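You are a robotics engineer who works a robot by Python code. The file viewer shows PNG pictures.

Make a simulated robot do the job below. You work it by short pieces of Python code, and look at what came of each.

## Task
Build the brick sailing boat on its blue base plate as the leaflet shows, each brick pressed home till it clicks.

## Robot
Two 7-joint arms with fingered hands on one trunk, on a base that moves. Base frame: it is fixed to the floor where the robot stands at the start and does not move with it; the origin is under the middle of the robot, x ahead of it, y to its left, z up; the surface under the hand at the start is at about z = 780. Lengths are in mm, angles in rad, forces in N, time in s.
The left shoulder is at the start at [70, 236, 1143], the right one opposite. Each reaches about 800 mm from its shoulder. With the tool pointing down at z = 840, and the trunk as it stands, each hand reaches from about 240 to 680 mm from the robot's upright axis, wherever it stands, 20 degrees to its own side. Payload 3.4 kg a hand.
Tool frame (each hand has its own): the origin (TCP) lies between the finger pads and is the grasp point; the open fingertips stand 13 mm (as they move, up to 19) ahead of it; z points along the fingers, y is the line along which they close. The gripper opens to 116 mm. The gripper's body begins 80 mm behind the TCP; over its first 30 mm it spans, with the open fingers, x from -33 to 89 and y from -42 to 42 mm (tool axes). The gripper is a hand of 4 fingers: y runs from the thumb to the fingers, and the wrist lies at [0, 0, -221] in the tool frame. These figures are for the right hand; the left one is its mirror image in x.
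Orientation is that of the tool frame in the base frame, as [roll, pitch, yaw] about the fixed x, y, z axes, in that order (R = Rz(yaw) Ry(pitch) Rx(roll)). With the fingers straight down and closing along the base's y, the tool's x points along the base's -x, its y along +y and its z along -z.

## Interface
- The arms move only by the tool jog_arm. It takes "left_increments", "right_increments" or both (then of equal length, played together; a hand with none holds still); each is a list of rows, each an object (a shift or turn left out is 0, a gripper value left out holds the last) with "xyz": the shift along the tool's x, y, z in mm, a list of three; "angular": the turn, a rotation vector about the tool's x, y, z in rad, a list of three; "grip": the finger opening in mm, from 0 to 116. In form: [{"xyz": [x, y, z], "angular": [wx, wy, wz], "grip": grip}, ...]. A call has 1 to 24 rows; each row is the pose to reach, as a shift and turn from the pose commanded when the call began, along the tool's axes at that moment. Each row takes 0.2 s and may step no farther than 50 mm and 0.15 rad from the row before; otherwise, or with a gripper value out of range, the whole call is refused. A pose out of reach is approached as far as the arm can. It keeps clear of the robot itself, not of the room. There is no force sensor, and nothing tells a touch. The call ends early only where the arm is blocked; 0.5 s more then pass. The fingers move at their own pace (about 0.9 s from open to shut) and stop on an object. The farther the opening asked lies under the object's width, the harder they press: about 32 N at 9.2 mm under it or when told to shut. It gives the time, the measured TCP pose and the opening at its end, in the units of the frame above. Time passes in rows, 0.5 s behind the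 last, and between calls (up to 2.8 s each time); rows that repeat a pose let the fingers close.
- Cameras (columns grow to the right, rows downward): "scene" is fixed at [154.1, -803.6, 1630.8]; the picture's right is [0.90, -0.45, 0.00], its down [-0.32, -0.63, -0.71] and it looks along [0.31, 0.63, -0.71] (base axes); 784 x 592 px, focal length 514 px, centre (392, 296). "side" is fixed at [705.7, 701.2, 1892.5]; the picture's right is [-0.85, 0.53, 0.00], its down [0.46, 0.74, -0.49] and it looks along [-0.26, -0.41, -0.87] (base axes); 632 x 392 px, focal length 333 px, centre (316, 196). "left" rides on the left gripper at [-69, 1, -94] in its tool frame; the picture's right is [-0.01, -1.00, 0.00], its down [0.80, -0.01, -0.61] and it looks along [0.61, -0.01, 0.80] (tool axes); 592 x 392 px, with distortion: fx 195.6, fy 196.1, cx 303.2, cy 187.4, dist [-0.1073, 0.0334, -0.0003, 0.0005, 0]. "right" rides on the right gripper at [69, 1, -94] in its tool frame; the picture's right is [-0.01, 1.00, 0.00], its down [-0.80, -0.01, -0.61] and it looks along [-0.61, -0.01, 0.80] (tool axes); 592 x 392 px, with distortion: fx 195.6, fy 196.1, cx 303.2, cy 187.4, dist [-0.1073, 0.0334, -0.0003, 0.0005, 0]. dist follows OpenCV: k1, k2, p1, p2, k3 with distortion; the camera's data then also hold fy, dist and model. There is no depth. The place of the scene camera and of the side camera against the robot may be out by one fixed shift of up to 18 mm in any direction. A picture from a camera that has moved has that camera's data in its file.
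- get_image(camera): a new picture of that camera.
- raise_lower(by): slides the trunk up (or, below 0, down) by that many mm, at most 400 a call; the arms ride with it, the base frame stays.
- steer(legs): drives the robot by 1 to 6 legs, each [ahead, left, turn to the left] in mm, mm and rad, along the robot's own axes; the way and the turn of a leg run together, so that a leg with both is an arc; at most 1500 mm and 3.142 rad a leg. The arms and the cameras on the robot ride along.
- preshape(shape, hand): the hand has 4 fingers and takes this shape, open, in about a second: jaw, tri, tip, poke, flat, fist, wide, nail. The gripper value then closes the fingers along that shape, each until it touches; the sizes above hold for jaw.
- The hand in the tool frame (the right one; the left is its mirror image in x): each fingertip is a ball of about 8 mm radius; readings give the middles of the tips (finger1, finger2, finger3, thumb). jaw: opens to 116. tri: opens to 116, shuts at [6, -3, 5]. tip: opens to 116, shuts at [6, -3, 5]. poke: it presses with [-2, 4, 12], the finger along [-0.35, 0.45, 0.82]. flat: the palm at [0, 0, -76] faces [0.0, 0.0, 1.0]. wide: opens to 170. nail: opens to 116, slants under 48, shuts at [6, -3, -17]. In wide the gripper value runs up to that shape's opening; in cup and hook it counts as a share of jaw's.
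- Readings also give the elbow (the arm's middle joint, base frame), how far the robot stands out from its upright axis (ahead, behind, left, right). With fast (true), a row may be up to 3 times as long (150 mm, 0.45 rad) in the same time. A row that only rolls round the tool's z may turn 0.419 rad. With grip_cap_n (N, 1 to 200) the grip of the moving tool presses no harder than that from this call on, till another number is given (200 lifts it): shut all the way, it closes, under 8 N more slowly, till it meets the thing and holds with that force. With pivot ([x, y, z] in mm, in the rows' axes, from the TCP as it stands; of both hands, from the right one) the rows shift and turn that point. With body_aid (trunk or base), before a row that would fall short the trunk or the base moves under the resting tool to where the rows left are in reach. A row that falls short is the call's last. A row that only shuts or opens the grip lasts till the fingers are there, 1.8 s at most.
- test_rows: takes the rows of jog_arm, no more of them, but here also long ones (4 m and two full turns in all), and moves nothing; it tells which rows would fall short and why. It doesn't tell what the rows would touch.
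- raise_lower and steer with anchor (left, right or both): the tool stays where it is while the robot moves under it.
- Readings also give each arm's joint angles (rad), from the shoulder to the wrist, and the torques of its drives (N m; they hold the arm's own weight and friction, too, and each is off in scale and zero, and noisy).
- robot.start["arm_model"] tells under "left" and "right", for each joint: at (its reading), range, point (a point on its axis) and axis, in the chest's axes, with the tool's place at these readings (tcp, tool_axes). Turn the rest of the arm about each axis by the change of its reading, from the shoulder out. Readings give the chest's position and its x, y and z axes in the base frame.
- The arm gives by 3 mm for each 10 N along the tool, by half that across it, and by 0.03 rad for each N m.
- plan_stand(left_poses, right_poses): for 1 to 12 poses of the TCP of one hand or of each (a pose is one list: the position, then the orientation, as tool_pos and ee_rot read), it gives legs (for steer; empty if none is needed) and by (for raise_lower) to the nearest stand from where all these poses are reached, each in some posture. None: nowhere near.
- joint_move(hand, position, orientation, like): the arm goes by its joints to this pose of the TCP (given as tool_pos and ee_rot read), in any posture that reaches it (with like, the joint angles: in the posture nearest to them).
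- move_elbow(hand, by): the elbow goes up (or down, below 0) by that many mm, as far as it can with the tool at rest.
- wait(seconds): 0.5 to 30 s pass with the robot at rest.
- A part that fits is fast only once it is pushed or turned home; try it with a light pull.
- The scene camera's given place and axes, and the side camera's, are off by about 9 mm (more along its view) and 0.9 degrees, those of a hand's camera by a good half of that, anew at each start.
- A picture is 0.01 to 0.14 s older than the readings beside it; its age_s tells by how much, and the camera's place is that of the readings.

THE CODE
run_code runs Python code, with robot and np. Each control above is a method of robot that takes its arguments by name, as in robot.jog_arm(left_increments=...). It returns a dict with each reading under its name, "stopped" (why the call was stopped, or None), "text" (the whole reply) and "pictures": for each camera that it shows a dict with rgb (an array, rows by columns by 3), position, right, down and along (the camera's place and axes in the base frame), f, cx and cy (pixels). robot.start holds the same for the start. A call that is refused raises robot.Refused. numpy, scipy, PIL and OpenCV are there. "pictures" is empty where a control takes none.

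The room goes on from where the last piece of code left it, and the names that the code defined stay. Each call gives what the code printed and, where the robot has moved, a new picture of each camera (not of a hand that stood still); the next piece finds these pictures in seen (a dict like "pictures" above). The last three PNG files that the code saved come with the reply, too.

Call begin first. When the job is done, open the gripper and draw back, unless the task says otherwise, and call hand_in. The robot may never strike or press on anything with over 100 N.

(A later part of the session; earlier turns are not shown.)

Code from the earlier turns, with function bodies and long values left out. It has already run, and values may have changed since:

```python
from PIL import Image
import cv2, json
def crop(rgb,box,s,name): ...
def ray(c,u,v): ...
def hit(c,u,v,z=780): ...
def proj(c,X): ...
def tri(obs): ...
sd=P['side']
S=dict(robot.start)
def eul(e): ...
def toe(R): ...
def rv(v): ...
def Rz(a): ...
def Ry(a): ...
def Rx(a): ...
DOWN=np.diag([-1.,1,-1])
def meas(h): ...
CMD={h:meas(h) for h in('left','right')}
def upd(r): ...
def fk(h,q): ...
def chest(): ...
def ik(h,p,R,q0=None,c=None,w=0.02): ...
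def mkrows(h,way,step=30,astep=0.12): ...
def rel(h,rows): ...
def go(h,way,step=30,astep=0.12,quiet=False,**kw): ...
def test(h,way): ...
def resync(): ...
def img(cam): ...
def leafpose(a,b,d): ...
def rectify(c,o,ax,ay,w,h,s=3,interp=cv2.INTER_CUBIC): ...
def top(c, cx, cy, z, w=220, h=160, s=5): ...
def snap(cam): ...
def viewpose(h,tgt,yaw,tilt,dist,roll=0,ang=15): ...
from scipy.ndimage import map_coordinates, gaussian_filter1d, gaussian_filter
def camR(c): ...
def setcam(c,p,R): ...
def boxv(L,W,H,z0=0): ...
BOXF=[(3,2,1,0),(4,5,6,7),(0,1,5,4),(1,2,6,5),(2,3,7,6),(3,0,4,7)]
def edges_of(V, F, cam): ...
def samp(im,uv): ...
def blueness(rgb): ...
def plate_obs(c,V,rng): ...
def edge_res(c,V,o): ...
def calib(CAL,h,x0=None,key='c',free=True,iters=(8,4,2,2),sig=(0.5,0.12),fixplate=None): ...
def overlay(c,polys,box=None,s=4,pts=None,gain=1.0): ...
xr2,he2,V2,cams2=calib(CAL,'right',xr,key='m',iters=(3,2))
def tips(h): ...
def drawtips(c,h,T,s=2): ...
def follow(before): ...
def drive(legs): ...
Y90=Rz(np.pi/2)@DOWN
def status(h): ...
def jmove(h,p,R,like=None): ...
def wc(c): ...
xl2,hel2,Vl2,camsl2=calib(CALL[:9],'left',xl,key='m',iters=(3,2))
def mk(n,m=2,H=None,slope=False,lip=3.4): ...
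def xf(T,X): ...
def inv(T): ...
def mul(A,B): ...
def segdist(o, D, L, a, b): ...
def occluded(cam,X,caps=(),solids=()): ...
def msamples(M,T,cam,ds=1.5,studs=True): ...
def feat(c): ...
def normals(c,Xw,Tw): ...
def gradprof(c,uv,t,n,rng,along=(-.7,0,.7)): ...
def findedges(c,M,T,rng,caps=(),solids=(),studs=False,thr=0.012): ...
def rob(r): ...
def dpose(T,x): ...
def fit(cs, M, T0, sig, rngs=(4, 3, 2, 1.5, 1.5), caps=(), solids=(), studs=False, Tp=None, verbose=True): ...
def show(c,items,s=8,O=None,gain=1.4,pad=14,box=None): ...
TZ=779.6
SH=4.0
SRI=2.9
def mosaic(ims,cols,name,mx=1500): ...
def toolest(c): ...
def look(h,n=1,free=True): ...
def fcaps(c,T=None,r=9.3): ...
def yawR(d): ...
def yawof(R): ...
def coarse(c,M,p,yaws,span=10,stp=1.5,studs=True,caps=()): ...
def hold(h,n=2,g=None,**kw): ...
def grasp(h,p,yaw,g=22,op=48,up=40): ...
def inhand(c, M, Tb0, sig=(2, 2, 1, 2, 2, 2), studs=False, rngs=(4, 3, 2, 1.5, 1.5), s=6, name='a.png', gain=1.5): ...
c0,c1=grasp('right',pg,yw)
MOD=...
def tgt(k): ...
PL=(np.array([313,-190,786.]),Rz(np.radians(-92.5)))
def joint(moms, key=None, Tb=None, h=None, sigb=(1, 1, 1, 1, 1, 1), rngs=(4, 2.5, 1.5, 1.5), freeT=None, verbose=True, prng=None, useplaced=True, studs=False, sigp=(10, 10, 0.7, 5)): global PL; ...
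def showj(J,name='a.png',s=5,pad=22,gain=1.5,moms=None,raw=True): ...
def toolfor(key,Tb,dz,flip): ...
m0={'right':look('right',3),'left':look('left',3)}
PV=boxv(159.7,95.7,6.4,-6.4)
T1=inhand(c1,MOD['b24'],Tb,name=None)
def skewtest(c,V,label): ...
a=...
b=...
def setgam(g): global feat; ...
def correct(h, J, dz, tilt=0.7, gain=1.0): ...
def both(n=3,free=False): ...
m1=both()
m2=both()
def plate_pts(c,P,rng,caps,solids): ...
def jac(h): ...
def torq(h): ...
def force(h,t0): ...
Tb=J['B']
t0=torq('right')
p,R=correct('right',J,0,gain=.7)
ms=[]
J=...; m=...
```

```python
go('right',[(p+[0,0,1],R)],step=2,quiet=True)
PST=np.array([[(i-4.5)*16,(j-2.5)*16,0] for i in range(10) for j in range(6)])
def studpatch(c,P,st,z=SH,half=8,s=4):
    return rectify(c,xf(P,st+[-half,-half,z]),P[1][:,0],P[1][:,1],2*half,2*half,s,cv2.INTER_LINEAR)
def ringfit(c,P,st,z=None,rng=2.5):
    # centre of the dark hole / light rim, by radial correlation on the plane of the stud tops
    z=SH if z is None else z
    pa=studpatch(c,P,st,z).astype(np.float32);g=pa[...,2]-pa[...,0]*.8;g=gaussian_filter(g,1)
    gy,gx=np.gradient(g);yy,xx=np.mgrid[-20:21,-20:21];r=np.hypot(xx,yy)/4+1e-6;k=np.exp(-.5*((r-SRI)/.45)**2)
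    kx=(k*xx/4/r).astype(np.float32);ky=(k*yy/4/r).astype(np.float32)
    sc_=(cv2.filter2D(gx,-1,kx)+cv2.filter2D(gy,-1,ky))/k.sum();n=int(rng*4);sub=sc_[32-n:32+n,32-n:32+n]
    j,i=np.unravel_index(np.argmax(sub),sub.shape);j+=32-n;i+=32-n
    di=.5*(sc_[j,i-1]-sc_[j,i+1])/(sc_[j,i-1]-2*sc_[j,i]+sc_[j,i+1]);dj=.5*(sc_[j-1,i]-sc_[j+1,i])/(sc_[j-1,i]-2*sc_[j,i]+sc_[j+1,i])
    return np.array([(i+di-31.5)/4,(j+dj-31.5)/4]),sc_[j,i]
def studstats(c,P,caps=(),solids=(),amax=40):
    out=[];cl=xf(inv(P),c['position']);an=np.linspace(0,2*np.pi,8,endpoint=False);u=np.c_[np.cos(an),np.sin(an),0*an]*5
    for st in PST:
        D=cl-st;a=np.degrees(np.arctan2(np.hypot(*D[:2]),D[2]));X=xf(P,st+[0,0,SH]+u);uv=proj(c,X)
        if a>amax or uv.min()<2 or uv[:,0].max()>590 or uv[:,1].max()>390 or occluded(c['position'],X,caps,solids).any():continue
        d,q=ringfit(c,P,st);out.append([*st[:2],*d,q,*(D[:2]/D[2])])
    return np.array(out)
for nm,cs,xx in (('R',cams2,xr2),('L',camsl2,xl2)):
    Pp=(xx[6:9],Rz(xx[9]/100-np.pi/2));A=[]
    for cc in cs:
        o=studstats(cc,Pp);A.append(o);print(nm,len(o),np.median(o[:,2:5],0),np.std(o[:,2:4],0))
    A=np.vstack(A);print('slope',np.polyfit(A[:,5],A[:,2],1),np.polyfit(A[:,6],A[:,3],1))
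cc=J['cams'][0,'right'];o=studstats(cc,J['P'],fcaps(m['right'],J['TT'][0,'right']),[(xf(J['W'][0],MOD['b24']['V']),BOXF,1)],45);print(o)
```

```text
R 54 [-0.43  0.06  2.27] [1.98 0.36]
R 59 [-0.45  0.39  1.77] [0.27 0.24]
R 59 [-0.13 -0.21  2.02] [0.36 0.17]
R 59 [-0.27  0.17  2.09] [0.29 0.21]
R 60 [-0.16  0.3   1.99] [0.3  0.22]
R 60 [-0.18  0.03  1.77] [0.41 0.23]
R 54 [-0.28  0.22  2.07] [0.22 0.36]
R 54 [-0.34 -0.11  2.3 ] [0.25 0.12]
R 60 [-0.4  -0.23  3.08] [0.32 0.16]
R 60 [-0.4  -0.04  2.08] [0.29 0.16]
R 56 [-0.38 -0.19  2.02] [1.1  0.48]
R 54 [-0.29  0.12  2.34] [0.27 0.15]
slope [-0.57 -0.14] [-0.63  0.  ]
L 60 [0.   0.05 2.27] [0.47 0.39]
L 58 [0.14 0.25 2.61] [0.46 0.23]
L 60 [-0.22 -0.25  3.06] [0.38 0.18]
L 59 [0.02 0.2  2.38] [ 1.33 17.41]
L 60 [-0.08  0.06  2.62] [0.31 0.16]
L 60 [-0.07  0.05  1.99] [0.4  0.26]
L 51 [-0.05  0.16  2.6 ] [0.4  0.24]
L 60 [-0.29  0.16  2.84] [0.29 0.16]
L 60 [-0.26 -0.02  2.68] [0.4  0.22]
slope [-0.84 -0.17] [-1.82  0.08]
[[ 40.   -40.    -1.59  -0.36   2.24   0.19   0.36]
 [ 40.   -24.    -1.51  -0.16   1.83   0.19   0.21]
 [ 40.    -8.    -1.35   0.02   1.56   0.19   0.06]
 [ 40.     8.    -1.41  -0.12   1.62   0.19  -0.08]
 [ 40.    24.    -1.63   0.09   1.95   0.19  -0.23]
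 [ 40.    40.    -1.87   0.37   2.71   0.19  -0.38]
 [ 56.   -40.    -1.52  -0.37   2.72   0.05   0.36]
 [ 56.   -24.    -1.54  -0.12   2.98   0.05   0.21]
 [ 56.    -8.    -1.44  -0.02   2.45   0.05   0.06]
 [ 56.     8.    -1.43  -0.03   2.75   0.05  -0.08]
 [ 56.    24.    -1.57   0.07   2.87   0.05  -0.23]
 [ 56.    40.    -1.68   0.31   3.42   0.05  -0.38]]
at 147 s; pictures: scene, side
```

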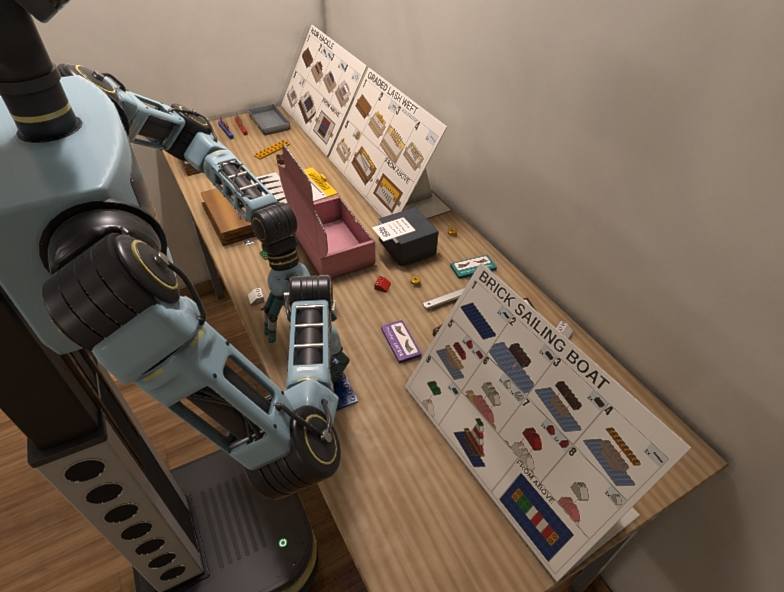

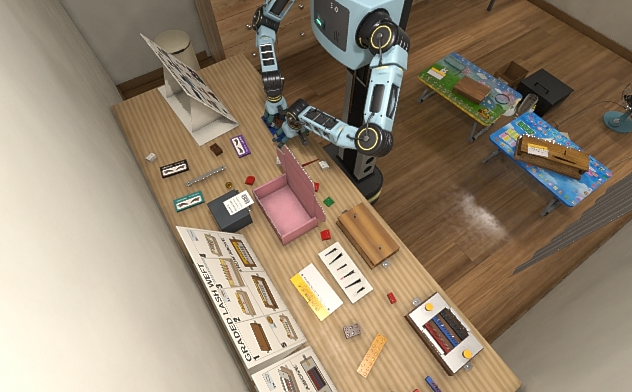

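```python
SH=4.5
_pp=plate_pts
def plate_pts(c,P,rng,caps,solids):
    a=_pp(c,P,rng,caps,solids)
    if rng>5: return a
    o=studstats(c,P,caps,solids,42)
    if len(o)==0: return a
    o=o[(o[:,4]>1.0)&(np.abs(o[:,2:4]).max(1)<2.5)]
    if len(o)==0: return a
    X=np.c_[o[:,:2],np.full(len(o),SH)];uv=proj(c,xf(P,X+np.c_[o[:,2]+.12,o[:,3],0*o[:,0]]));n=len(o)
    return np.vstack([a[0],X,X]),np.vstack([a[1],uv,uv]),np.vstack([a[2],np.tile([1.,0],(n,1)),np.tile([0,1.],(n,1))]),np.r_[a[3],np.full(2*n,1.6)]
J=joint([m2],'b24',Tb,'right',sigb=(.5,.5,1,.7,.5,.5),sigp=(.3,.3,.2,.1))
J=joint([m],'b24',Tb,'right',sigb=(.5,.5,1,.7,.5,.5),sigp=(.3,.3,.2,.1))
if abs(J['e'][0])<.9 and abs(J['e'][1])<.7:
  for dz in (-4,-7,-10,-13):
    go('right',[(p+[0,0,dz],R)],step=1.5,quiet=True);m=both();ms.append(m)
    print('cmd dz',dz,'tool-cmd',m['right']['T'][0]-CMD['right'][0],'F',force('right',t0),'tips z',tips('right')[:,2])
    J=joint([m],'b24',J['B'],'right',sigb=(.5,.5,2,.7,.5,.5),sigp=(.3,.3,.2,.1));print(' B',J['B'][0])
    if J['e'][2]<.6: break
showj(J)
```

```text
0rP:56/0.09 0rB:114/0.09 0lP:64/0.04 0lB:118/0.20
 plate [ 311.79 -191.23  785.39] -91.58
 REL b24 [ 0.12 -0.02  5.65  0.04  0.27  0.1 ] sd [0.13 0.13 0.16 0.46 0.25 0.15]
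0rP:47/0.13 0rB:120/0.12 0lP:57/0.05 0lB:121/0.21
 plate [ 311.62 -191.06  785.37] -91.56
 REL b24 [-0.6   0.15  2.49  0.01  0.07  0.03] sd [0.14 0.14 0.16 0.47 0.24 0.16]
cmd dz -4 tool-cmd [-0.47  0.49  6.34] F [-1.23  0.1  12.93] tips z [4.3 3.6 3.5 3.1]
0rP:48/0.14 0rB:116/0.13 0lP:59/0.04 0lB:117/0.19
 plate [ 311.5  -191.03  785.38] -91.54
 REL b24 [-0.55  0.04  2.53 -0.31  0.   -0.01] sd [0.14 0.14 0.16 0.47 0.24 0.17]
 B [-0.93 -0.01 15.56]
cmd dz -7 tool-cmd [-0.19  1.11  9.11] F [-0.71 -1.91 21.37] tips z [3.6 3.6 3.5 3.1]
0rP:47/0.12 0rB:113/0.10 0lP:60/0.04 0lB:116/0.22
 plate [ 311.45 -190.93  785.38] -91.53
 REL b24 [-0.54  0.04  2.61 -0.27  0.01 -0.01] sd [0.14 0.14 0.17 0.47 0.25 0.16]
 B [-0.85  0.02 15.25]
cmd dz -10 tool-cmd [-0.78  0.3  11.63] F [-0.37 -3.57 29.39] tips z [3.6 3.6 3.5 3.1]
0rP:47/0.10 0rB:113/0.15 0lP:61/0.04 0lB:120/0.14
 plate [ 311.44 -190.97  785.39] -91.54
 REL b24 [-0.52  0.07  2.58  0.02 -0.31 -0.01] sd [0.14 0.13 0.17 0.45 0.26 0.16]
 B [-0.81 -0.07 14.99]
cmd dz -13 tool-cmd [-0.24 -0.52 14.5 ] F [-1.4  -4.29 38.29] tips z [2.8 3.6 3.3 3.1]
0rP:47/0.09 0rB:110/0.13 0lP:57/0.04 0lB:118/0.15
 plate [ 311.39 -190.98  785.4 ] -91.54
 REL b24 [-0.51 -0.01  2.45 -0.17 -0.71 -0.08] sd [0.14 0.14 0.16 0.46 0.23 0.17]
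 B [-0.77  0.31 14.85]
at 150 s; pictures: scene, side, a.png
```

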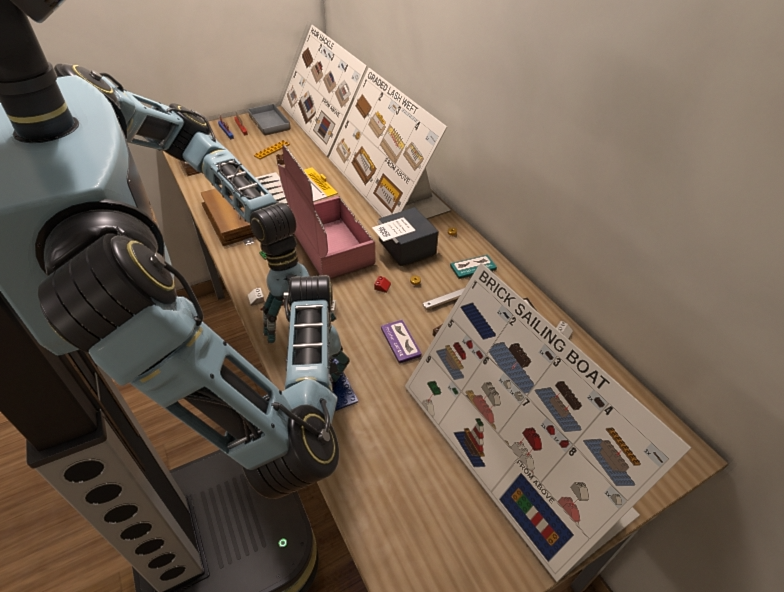

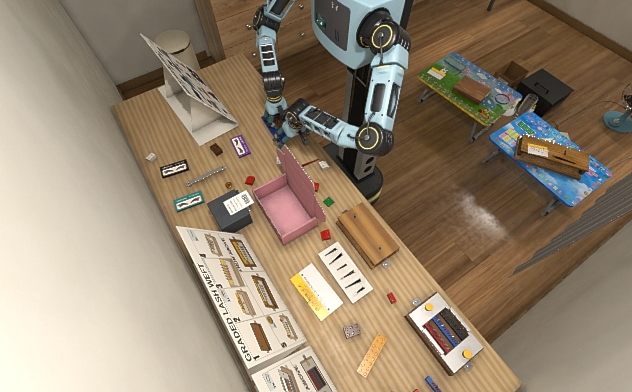

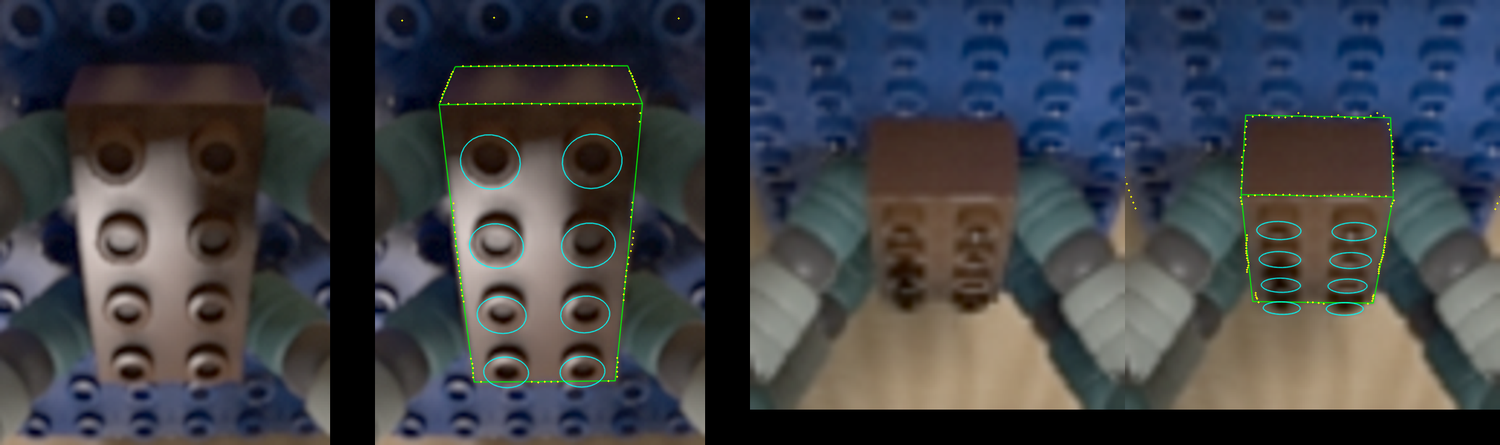

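```python
go('right',[(p+[0,0,1.5],R)],step=3,quiet=True)
go('right',[(None,None,30),(None,None,36),(None,None,46)],quiet=True)
go('right',[(p+[0,0,35],R)],step=10)
m=both(free=True)
J=joint([m],'b24',None,'right',freeT=(np.array([0,0,2.]),np.eye(3)),sigb=(1,1,2,1,1,1))
showj(J)
```

```text
right t 154.2 pos [ 310.7 -192.2  836.4] err [-0.68 -0.79  0.08] rerr [-0.04 -0.31  0.18] open 46.5 q [ 0.47  0.54 -1.19  1.98 -2.5   1.63  1.24] chest z 1277.4
0rP:86/0.09 0rB:149/0.12 0lP:83/0.04 0lB:153/0.31
 plate [ 311.3  -191.09  785.85] -91.74
 REL b24 [-0.33 -0.21  2.36 -0.28 -0.66 -0.28] sd [0.14 0.13 0.17 0.44 0.26 0.14]
at 154 s; pictures: scene, right, side, a.png
```

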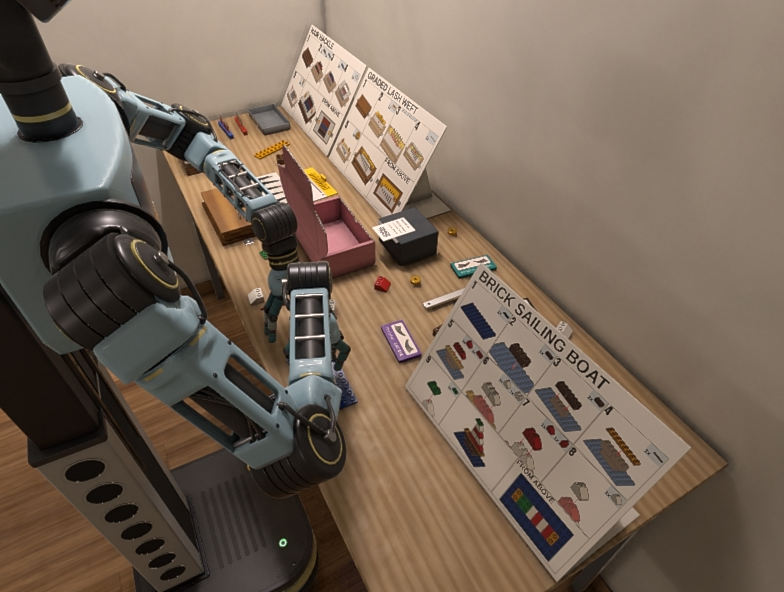

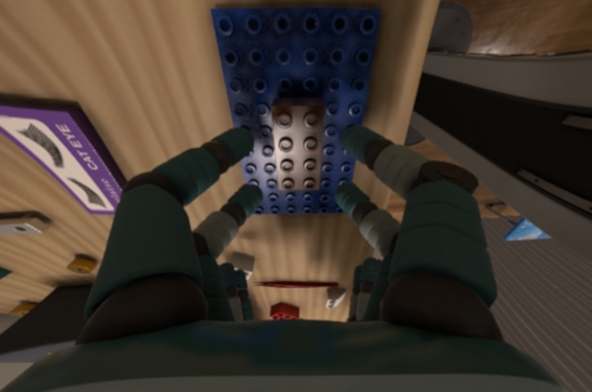

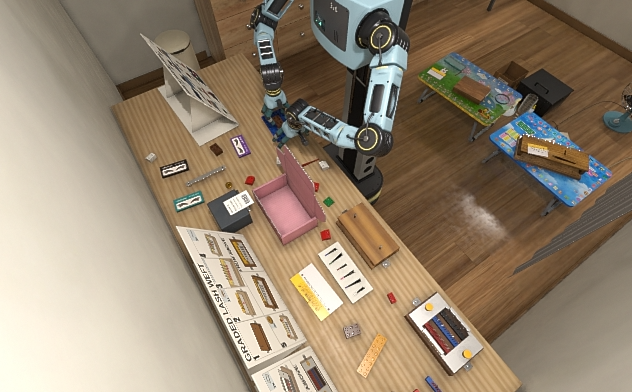

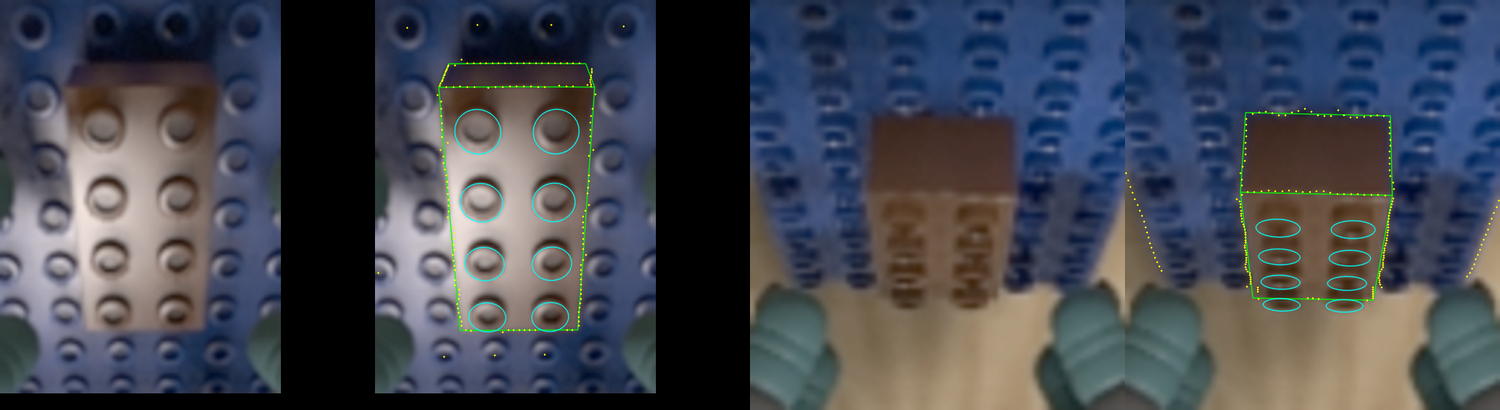

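```python
def pressat(h,key,x,R,ztop,depths,g=0,obs=True,fmax=62,watch=None,e0=None):
    # x: lengthwise place of the TCP in the plate frame; ztop: height of the touched face over the plate
    pt=xf(PL,[x,0,ztop+12.3]);go(h,[(None,None,g)],quiet=True);go(h,[(pt+[0,0,7],R)],step=6,quiet=True)
    look(h);go(h,[(pt+[0,0,5],R)],step=2,quiet=True);t0=torq(h);log=[]
    for d in depths:
        go(h,[(pt-[0,0,d],R)],step=1.5,quiet=True)
        c=look(h,2,False);F=force(h,t0);s='d %5.1f tool z %.1f dev %s F %s'%(d,c['T'][0][2]-pt[2],c['T'][0]-CMD[h][0],F)
        m={h:c}
        if obs:
            o='left' if h=='right' else 'right';m[o]=look(o,2,False)
            J=joint([m],key,None,h,freeT=e0,sigb=(.7,.7,2,1,1,.7),sigp=(.3,.3,.2,.1),verbose=False);e0=J['B'];s+=' REL %s'%J['e']
        log.append(m);print(s)
        if F[2]>fmax or (watch is not None and obs and J['e'][2]<watch): break
    go(h,[(pt+[0,0,6],R)],step=4,quiet=True)
    return log
Rp=PL[1]@Rz(np.pi)@DOWN
log=pressat('right','b24',0,Rp,19.2+4.5,[0,3,6,9,12,15,18],e0=J['B'],watch=.5)
go('right',[(CMD['right'][0]+[0,0,15],Rp,46)],step=10,quiet=True);hold('right',2,46)
m=both(free=True)
J=joint([m],'b24',None,'right',freeT=(np.array([0,0,1.]),np.eye(3)),sigb=(1,1,2,1,1,1))
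showj(J)
```

```text
d   0.0 tool z 3.7 dev [0.16 0.49 3.74] F [-2.39 -1.98 10.5 ] REL [-0.25  0.05  2.34 -0.18 -0.88  0.12]
d   3.0 tool z 2.7 dev [-0.32 -0.16  5.72] F [-4.45 -5.44 15.56] REL [-0.2   0.06  2.02 -0.23 -0.17  0.26]
d   6.0 tool z 1.4 dev [-0.39  0.86  7.44] F [-2.71 -2.39 16.98] REL [-0.14 -0.2   1.29 -0.5  -0.05  0.34]
d   9.0 tool z 1.1 dev [-0.28  0.95 10.08] F [-5.02 -3.41 25.82] REL [-0.09  0.06  1.69 -0.79  0.47  0.12]
d  12.0 tool z 0.6 dev [ 0.02  1.03 12.64] F [-3.62 -4.49 30.84] REL [-0.06  0.17  1.74 -0.77  0.34  0.26]
d  15.0 tool z 1.1 dev [-0.59  1.39 16.13] F [-4.91 -5.44 39.87] REL [-0.32 -0.05  1.14 -0.82  0.31  0.24]
STOPPED: stopped in row 2 (right hand): the arm was blocked; the commanded pose is now the measured one
time: 163.9
left_tool_pos: [316.7, -71.9, 833.7]
left_ee_rot: [3.14, -0.349, -1.572]
left_opening: 115.9
left_shape: jaw
left_fingertips: [[-19.0, 65.9, 4.9], [18.9, 66.0, 5.5], [19.3, -66.5, 4.7], [-18.8, -65.7, 4.4]]
left_joint angles: [0.75, 0.763, -1.508, 2.019, 0.911, -1.047, -1.866]
left_joint torques: [7.86, 1.67, 5.18, 3.29, 0.24, 0.19, 0.0]
left_elbow: [220.0, 284.3, 1115.1]
right_tool_pos: [313.8, -189.3, 823.1]
right_ee_rot: [3.139, -0.011, -1.601]
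right_opening: 0.0
right_shape: jaw
right_fingertips: [[18.6, 5.0, 4.3], [-18.9, 6.4, 2.9], [-18.8, -3.3, 4.4], [19.0, -4.3, 3.9]]
right_joint angles: [0.468, 0.515, -1.216, 1.937, -2.532, 1.62, 1.253]
right_joint torques: [6.58, -0.09, 3.5, 2.9, -0.61, -0.41, -0.01]
right_elbow: [190.2, -466.3, 1053.7]
right joints allow a turn about the tool's z of: [2.094, -4.887]
trunk travel left (down, up): [-784.0, 156.0]
robot x, y, heading: [1.2, -118.9, 0.0]
stands out: [392.0, 263.0, 467.0, 413.0]
chest position: [2.9, -119.1, 1276.2]
chest axes: [[1.0, 0.0003, -0.0018], [-0.0003, 1.0, -0.0004], [0.0018, 0.0004, 1.0]]
stopped in row 2 (right hand): the arm was blocked; the commanded pose is now the measured one
d  18.0 tool z 1.3 dev [-0.16 -0.23  0.03] F [-2.45 -0.19  5.12] REL [-0.18  0.12  1.61 -1.04  0.22  0.24]
0rP:105/0.10 0rB:160/0.16 0lP:86/0.04 0lB:150/0.30
 plate [ 313.96 -190.07  785.76] -92.27
 REL b24 [-0.35 -0.18 -0.24 -0.86 -0.18 -0.05] sd [0.13 0.14 0.17 0.48 0.25 0.13]
at 167 s; pictures: scene, right, side, a.png
```

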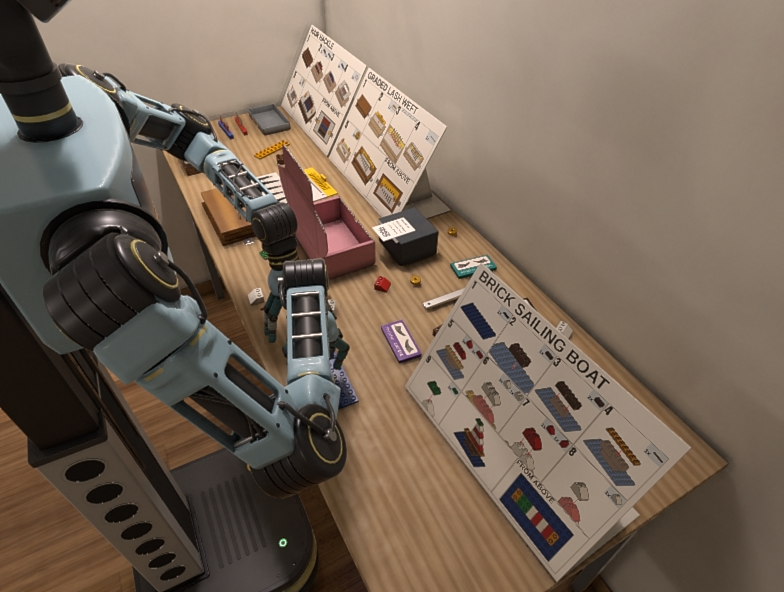

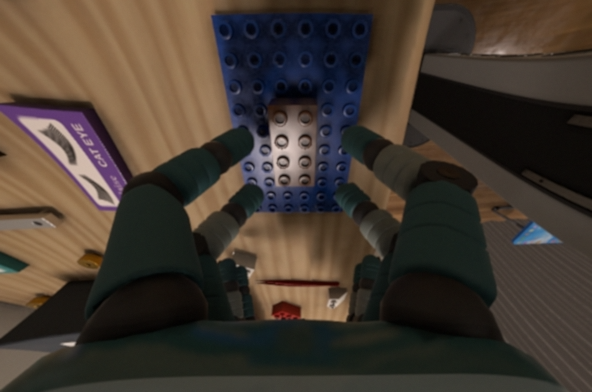

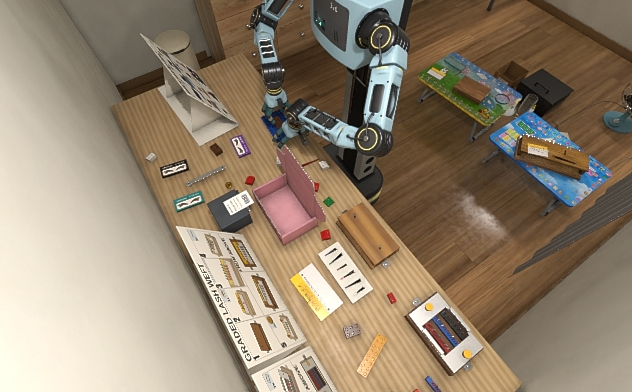

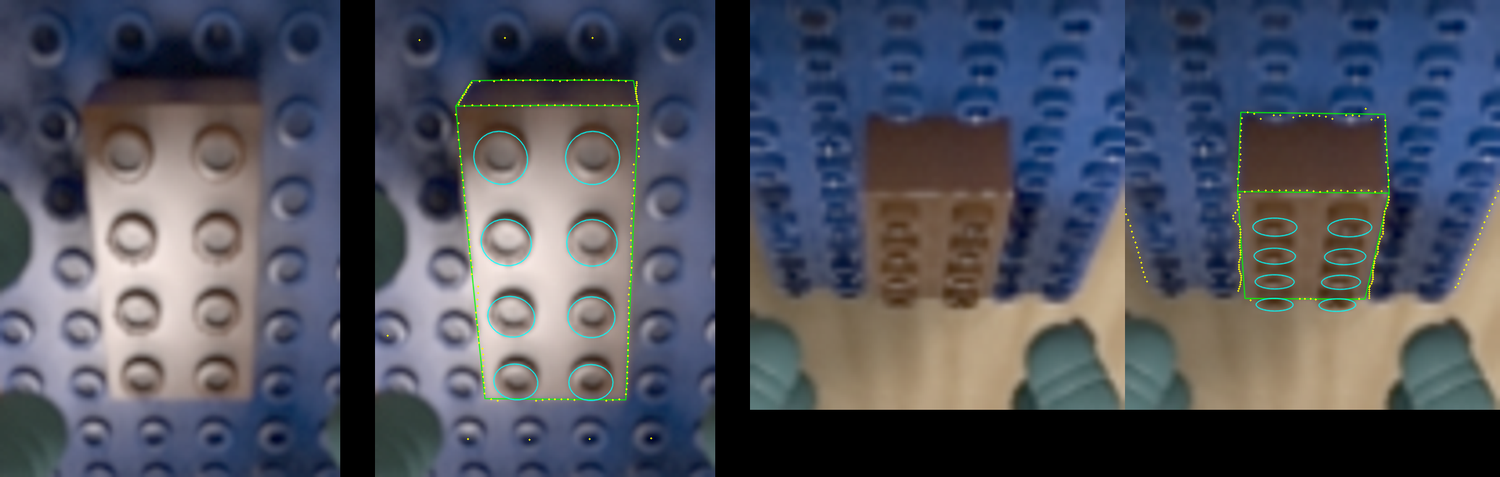

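```python
PLACED=['b24']
go('left',[([300,-20,900],Y90),([300,0,1000],Y90)],quiet=True)
go('right',[([315,-200,900],Rp),([310,-450,1000],Y90)])
cs=[camsl2[1],camsl2[7],camsl2[4]]
pw=tri([(cs[0],513,188),(cs[1],27,258)]);print('white slope',pw)
pb=tri([(cs[0],453,160),(cs[2],259,274)]);print('brown',pb)
T=coarse(cs[2],MOD['b23a'],[pb[0],pb[1],TZ],range(0,180,4));Tb23,O=fit(cs[::2],MOD['b23a'],T,[20,20,.3,.1,.1,20])
cl=look('left');cr=look('right')
mosaic([top(cs[0],680,-250,TZ+10,400,500,1.5),top(cs[1],680,-250,TZ+10,400,500,1.5),top(sd,680,-250,TZ+10,400,500,1.5)],3,'a.png')
for yw in (90,180,270):
    r=robot.plan_stand(left_poses=[[*map(float,[pw[0],pw[1],z]),*map(float,toe(yawR(yw)))] for z in (798,870)]);print(yw,r['text'])
```

```text
right t 172.7 pos [ 312.1 -451.5  999.8] err [ 2.1 -1.5 -0.2] rerr [ 0.23  0.26 -0.01] open 45.8 q [ 0.49  1.72 -0.75  2.4  -1.66  1.3   0.75] chest z 1276.6
white slope [ 845.08 -312.22  787.39]
brown [ 604.39 -210.32  785.02]
 fit p [ 595.49 -207.18  779.31] rpy [-0.03 -0.02 99.35] n 304 inl 280 med 0.19 sd [0.37 0.15 0.23 0.1  0.1  0.38]
90 legs: [[600.0, -750.0, 0.0]]
by: 0.0
180 legs: [[600.0, -750.0, 0.0]]
by: 0.0
270 legs: [[600.0, -750.0, 0.0]]
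by: 0.0
at 173 s; pictures: scene, right, left, side, a.png
```

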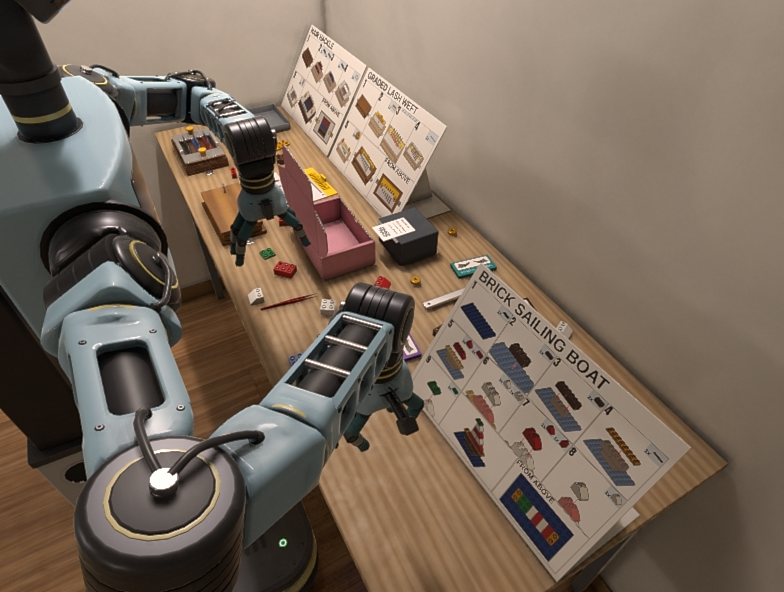

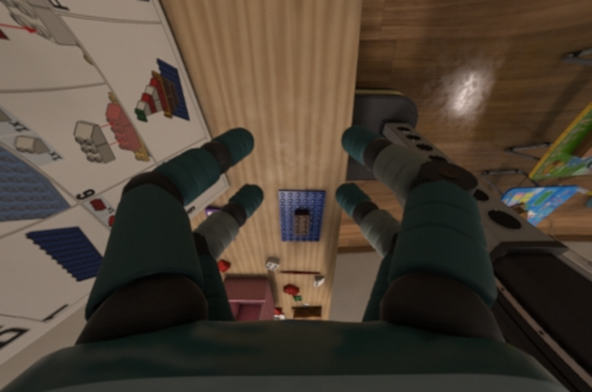

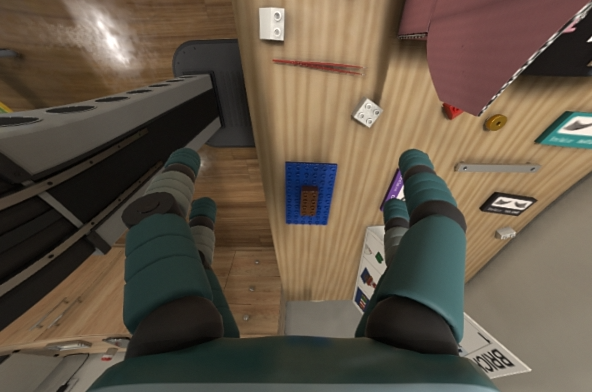

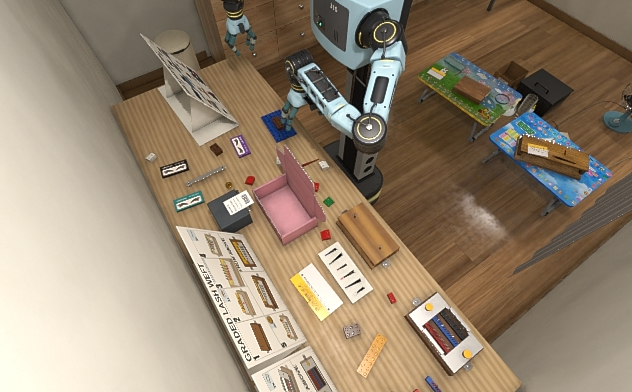

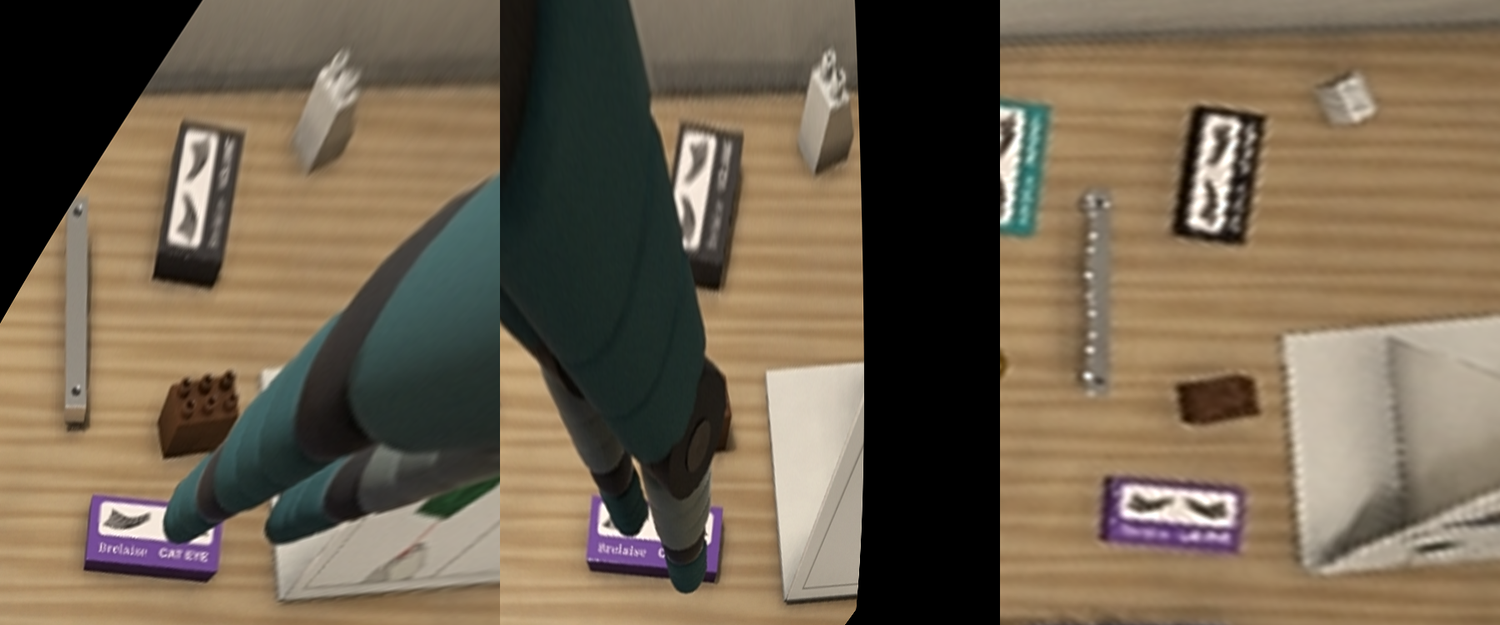

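```python
def lines(c,L,s=2):
    im=np.array(Image.fromarray(np.clip(255*(c['rgb']/255.)**.65,0,255).astype(np.uint8)).resize((c['rgb'].shape[1]*s,c['rgb'].shape[0]*s),Image.BICUBIC))
    for a,b,col in L:
        X=np.array(a)+np.linspace(0,1,40)[:,None]*(np.array(b)-np.array(a));d=(X-c['position']);ok=d@c['along']>.42*np.linalg.norm(d,axis=1)
        if ok.sum()>1: cv2.polylines(im,[np.round(proj(c,X[ok])*s).astype(np.int32)],False,col,1,cv2.LINE_AA)
    return im
print('edge',hit(cl,255,160,TZ),hit(cl,240,40,TZ),hit(cl,275,270,TZ),hit(cr,355,60,TZ),'end',hit(cl,283,300,TZ),'back',hit(cl,560,212,TZ),hit(cl,480,265,TZ))
L=[((x,-120+s*70,250),(x,-120+s*70,1050),col) for x,col in((0,(0,255,0)),(60,(255,0,0)),(-60,(0,255,255))) for s in(1,-1)]
mosaic([lines(cl,L)[:640,:700],lines(cr,L)[:640,484:]],2,'a.png')
```

```text
edge [ 213.24 -105.37  779.6 ] [215.66  77.83 779.6 ] [ 218.7  -482.04  779.6 ] [ 233.94 -496.19  779.6 ] end [ 229.67 -700.39  779.6 ] back [ 925.6  -237.16  779.6 ] [ 873.87 -475.37  779.6 ]
at 173 s; pictures: a.png
```

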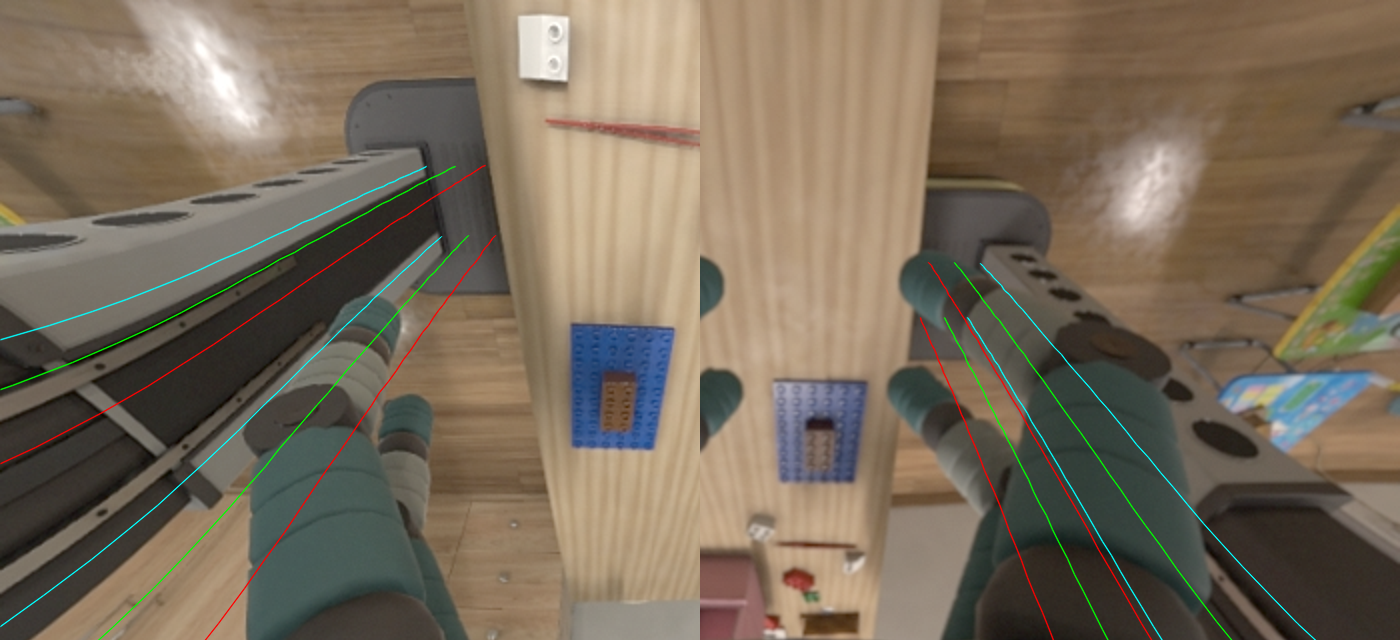

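```python
def drive(legs):
    upd(robot.steer(legs=legs));r=upd(robot.wait(seconds=1.0));resync();print('base',S['robot x, y, heading'],'chest',S['chest position'],S['stands out']);return r
go('left',[([330,40,960],yawR(180))],quiet=True)
go('right',[([310,-450,960],yawR(0))],quiet=True)
drive([[-300,0,0]])
cl=look('left');cr=look('right')
mosaic([top(cr,350,-350,0,1400,900,.5),top(cl,350,-350,0,1400,900,.5)],2,'a.png')
```

```text
base [-314.4, -122.9, -0.01] chest [-308.3, -120.2, 1276.8] [375.0, 263.0, 513.0, 578.0]
at 184 s; pictures: scene, right, left, side, a.png
```

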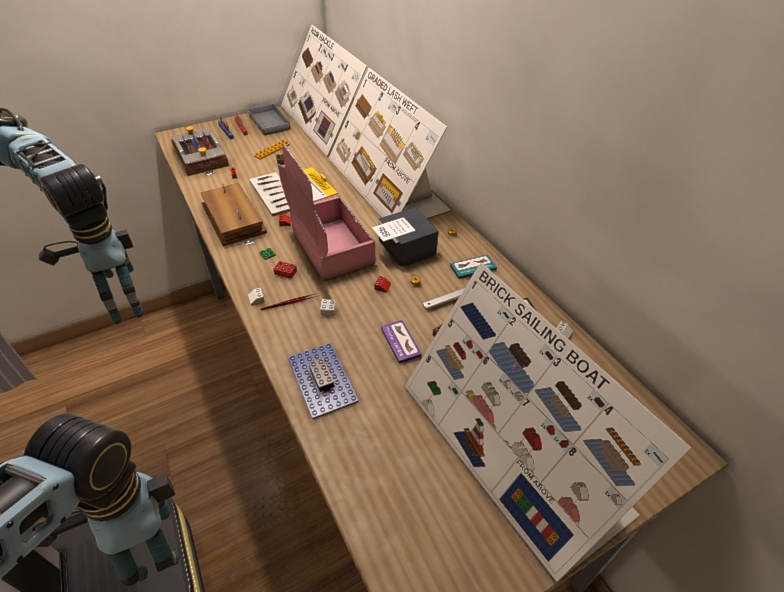

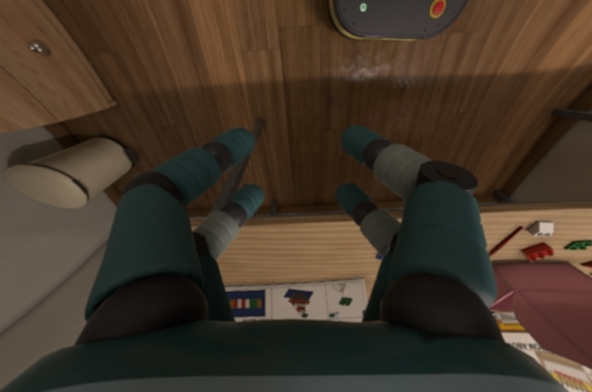

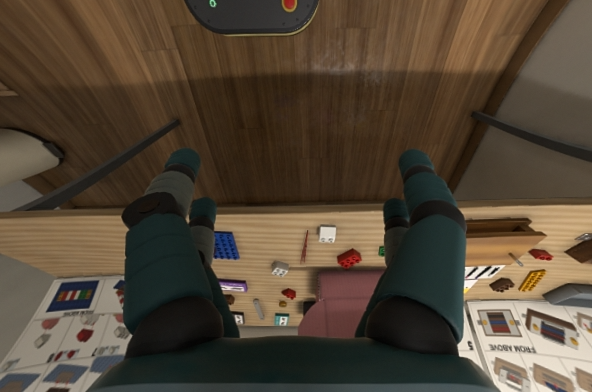

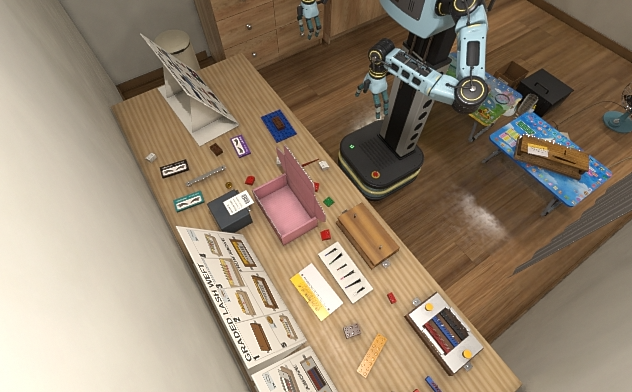

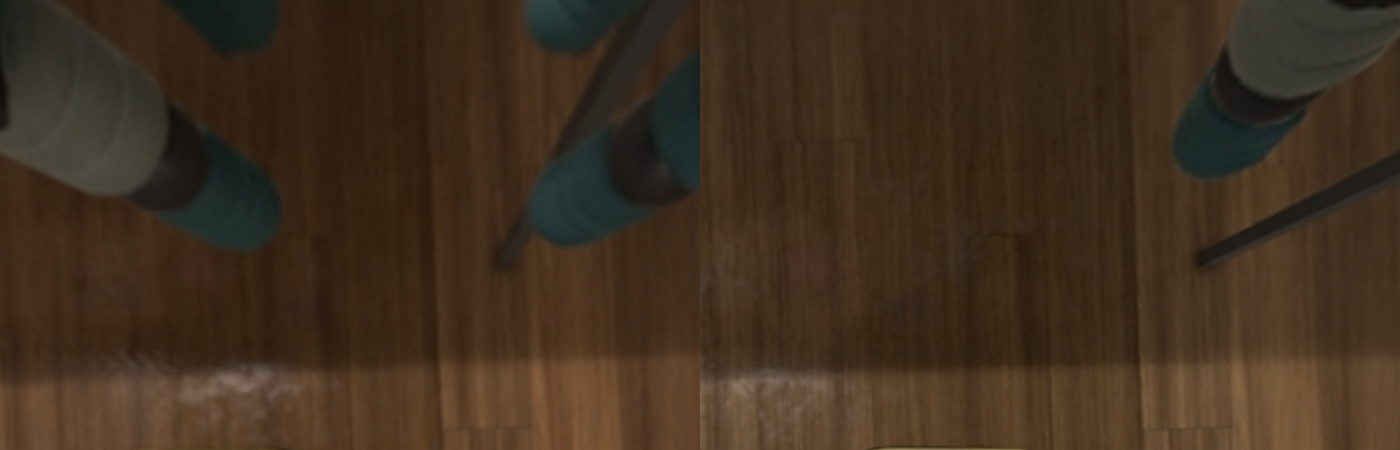

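```python
def gridpts(o,a,b,n=12):
    la,lb=np.linalg.norm(a),np.linalg.norm(b)
    return np.array([np.array(o)+i*np.array(a)+j*np.array(b) for i in np.linspace(0,1,int(la/n)+2) for j in np.linspace(0,1,int(lb/n)+2)])
OBS={'lid':np.vstack([gridpts([424,88,840],[0,178,0],[0,0,202]),gridpts([424,22,850],[0,308,0],[0,0,110]),gridpts([432,85,780],[0,190,0],[0,0,60]),gridpts([432,85,840],[0,190,0],[138,0,0])]),
 'leaflet':gridpts([457,-284,780],[40,-420,0],[153,15,260]),
 'wall':gridpts([898,-600,780],[0,1500,0],[0,0,600],25),
 'leaf2':gridpts([690,210,780],[-30,850,0],[150,0,262],20),
 'printer':gridpts([630,-10,860],[150,0,0],[0,130,0])}
def armcaps(h,q=None,c=None,op=None):
    cp,cR=c or chest();q=np.array(S[h+'_joint angles']) if q is None else q
    p,R,pts=fk(h,q);W=lambda v:cR@v+cp;T=(W(p),cR@R);s=1 if h=='right' else -1;op=S[h+'_opening'] if op is None else op
    C={'upper':(W(pts[1]),W(pts[3]),65),'fore':(W(pts[3]),W(pts[5]),55),'wrist':(W(pts[5]),xf(T,[0,0,-110]),48),'cam':(xf(T,[s*20,0,-125]),xf(T,[s*72,0,-100]),24)}
    for a in(1,-1):
        for b in (1,-1):
            C['f%d%d'%(a,b)]=(xf(T,[19*a,b*(op/2+8),5]),xf(T,[19*a,b*62,-42]),11);C['g%d%d'%(a,b)]=(xf(T,[19*a,b*62,-42]),xf(T,[19*a,b*30,-95]),15)
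    return C
def clearance(h,q=None,c=None,op=None,lim=70):
    out={}
    for k,(a,b,r) in armcaps(h,q,c,op).items():
        for n,X in OBS.items():
            t=np.clip((X-a)@(b-a)/((b-a)@(b-a)),0,1);d=np.linalg.norm(X-a-t[:,None]*(b-a),axis=1).min()-r
            kk=(n,k if k[0] not in'fg' or k=='fore' else 'fing')
            if d<lim: out[kk]=min(out.get(kk,1e9),round(float(d)))
    return out
def chestat(x,y,hd,z=1276.5): return (np.array([x+2.,y,z]),Rz(np.radians(hd)))
go('left',[([40,100,1110],yawR(180))]);print(S['left_elbow'])
for st in ((200,-280,-20),(220,-300,-25)):
    c=chestat(*st);print(st,'now',clearance('left',c=c),clearance('right',c=c))
    for yw,tl in((90,0),(90,15),(180,0),(180,15)):
        R=Ry(-np.radians(tl))@yawR(yw);q,e,m=ik('left',[845,-312,798],R,[1.3,.3,-1.6,1,1.2,-1.2,-1],c=c);print(' ',yw,tl,q,round(e,2),clearance('left',q,c,48))
```

```text
left t 185.9 pos [  40.   101.3 1110.2] err [0.  1.3 0.2] rerr [-0.15 -0.06  0.17] open 115.9 q [ 1.12  1.13 -0.9   2.33  1.61 -1.89 -0.42] chest z 1279.4
[-104.8, 352.6, 1233.9]
(200, -280, -20) now {('leaflet', 'fing'): 54} {}
  90 0 [ 1.08  0.02 -1.16  0.2   1.08 -1.1  -2.62] 1.92 {('leaflet', 'fore'): 41, ('wall', 'fore'): 23, ('wall', 'wrist'): 23, ('wall', 'cam'): 46, ('wall', 'fing'): -8}
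  90 15 [ 1.02  0.23 -1.41  0.67  0.98 -1.   -2.22] 0.0 {('leaflet', 'fore'): 39, ('wall', 'fore'): 56, ('wall', 'wrist'): 34, ('wall', 'cam'): 56, ('wall', 'fing'): -10}
  180 0 [ 1.07  0.02 -1.07  0.2   0.99 -1.1  -1.05] 1.91 {('leaflet', 'fore'): 41, ('wall', 'fore'): 23, ('wall', 'wrist'): 23, ('wall', 'cam'): 68, ('wall', 'fing'): 34}
  180 15 [ 0.96  0.22 -1.22  0.67  0.82 -1.05 -0.69] 0.0 {('leaflet', 'fore'): 34, ('wall', 'fore'): 56, ('wall', 'wrist'): 34, ('wall', 'fing'): 23}
(220, -300, -25) now {('leaflet', 'fing'): 53} {}
  90 0 [ 1.02  0.37 -1.36  0.66  1.25 -1.17 -2.41] 0.0 {('wall', 'fore'): -2, ('wall', 'wrist'): 5, ('wall', 'cam'): 29, ('wall', 'fing'): -13}
  90 15 [ 0.95  0.56 -1.41  1.1   0.92 -1.05 -2.02] 0.0 {('leaflet', 'fore'): 64, ('wall', 'fore'): 56, ('wall', 'wrist'): 34, ('wall', 'cam'): 56, ('wall', 'fing'): -10}
  180 0 [ 0.98  0.36 -1.22  0.66  1.13 -1.21 -0.85] 0.0 {('leaflet', 'fore'): 67, ('wall', 'fore'): -2, ('wall', 'wrist'): 5, ('wall', 'cam'): 49, ('wall', 'fing'): 19}
  180 15 [ 0.84  0.53 -1.2   1.1   0.79 -1.12 -0.51] 0.0 {('leaflet', 'fore'): 58, ('wall', 'fore'): 56, ('wall', 'wrist'): 34, ('wall', 'fing'): 23}
at 186 s; pictures: scene, left, side
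```

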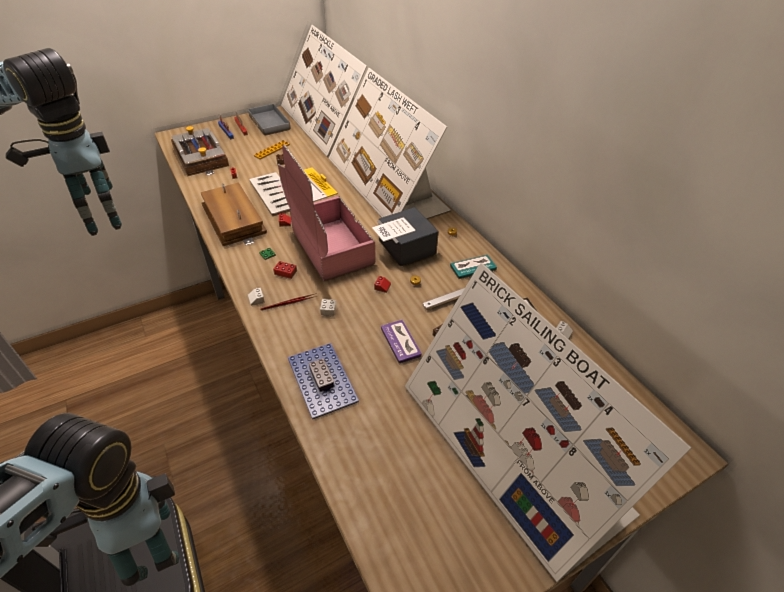

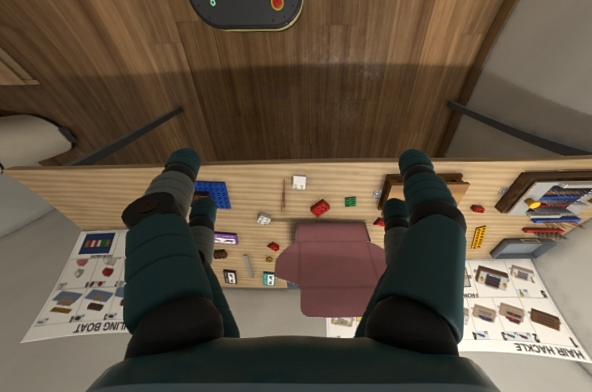

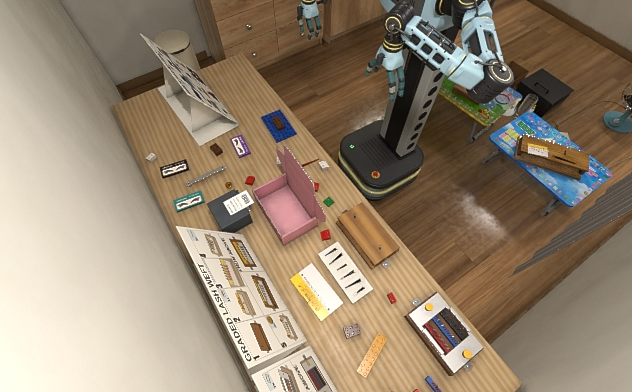

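```python
def driveto(x,y,hd,turnfirst=True):
    bx,by,bh=S['robot x, y, heading'];dh=np.radians(hd)-bh;legs=[]
    if abs(dh)>.015 and turnfirst: legs.append([0,0,float(dh)]);bh+=dh
    d=Rz(-bh)@[x-bx,y-by,0]
    if np.linalg.norm(d)>3: legs.append([float(d[0]),float(d[1]),0])
    if abs(dh)>.015 and not turnfirst: legs.append([0,0,float(dh)])
    if legs: return drive(legs)
go('left',[([30,130,1125],yawR(180))],quiet=True)
driveto(-100,-290,0)
driveto(80,-292,-25);print(clearance('left'),clearance('right'),meas('left')[0],meas('right')[0])
```

```text
base [-93.8, -280.6, -0.006] chest [-90.0, -281.5, 1280.5] [388.0, 263.0, 561.0, 578.0]
base [80.3, -295.2, -0.438] chest [84.5, -296.2, 1279.6] [388.0, 263.0, 561.0, 578.0]
{} {} [ 496.6 -209.7 1125.6] [ 224.  -722.3  958.7]
at 195 s; pictures: scene, right, left, side
```

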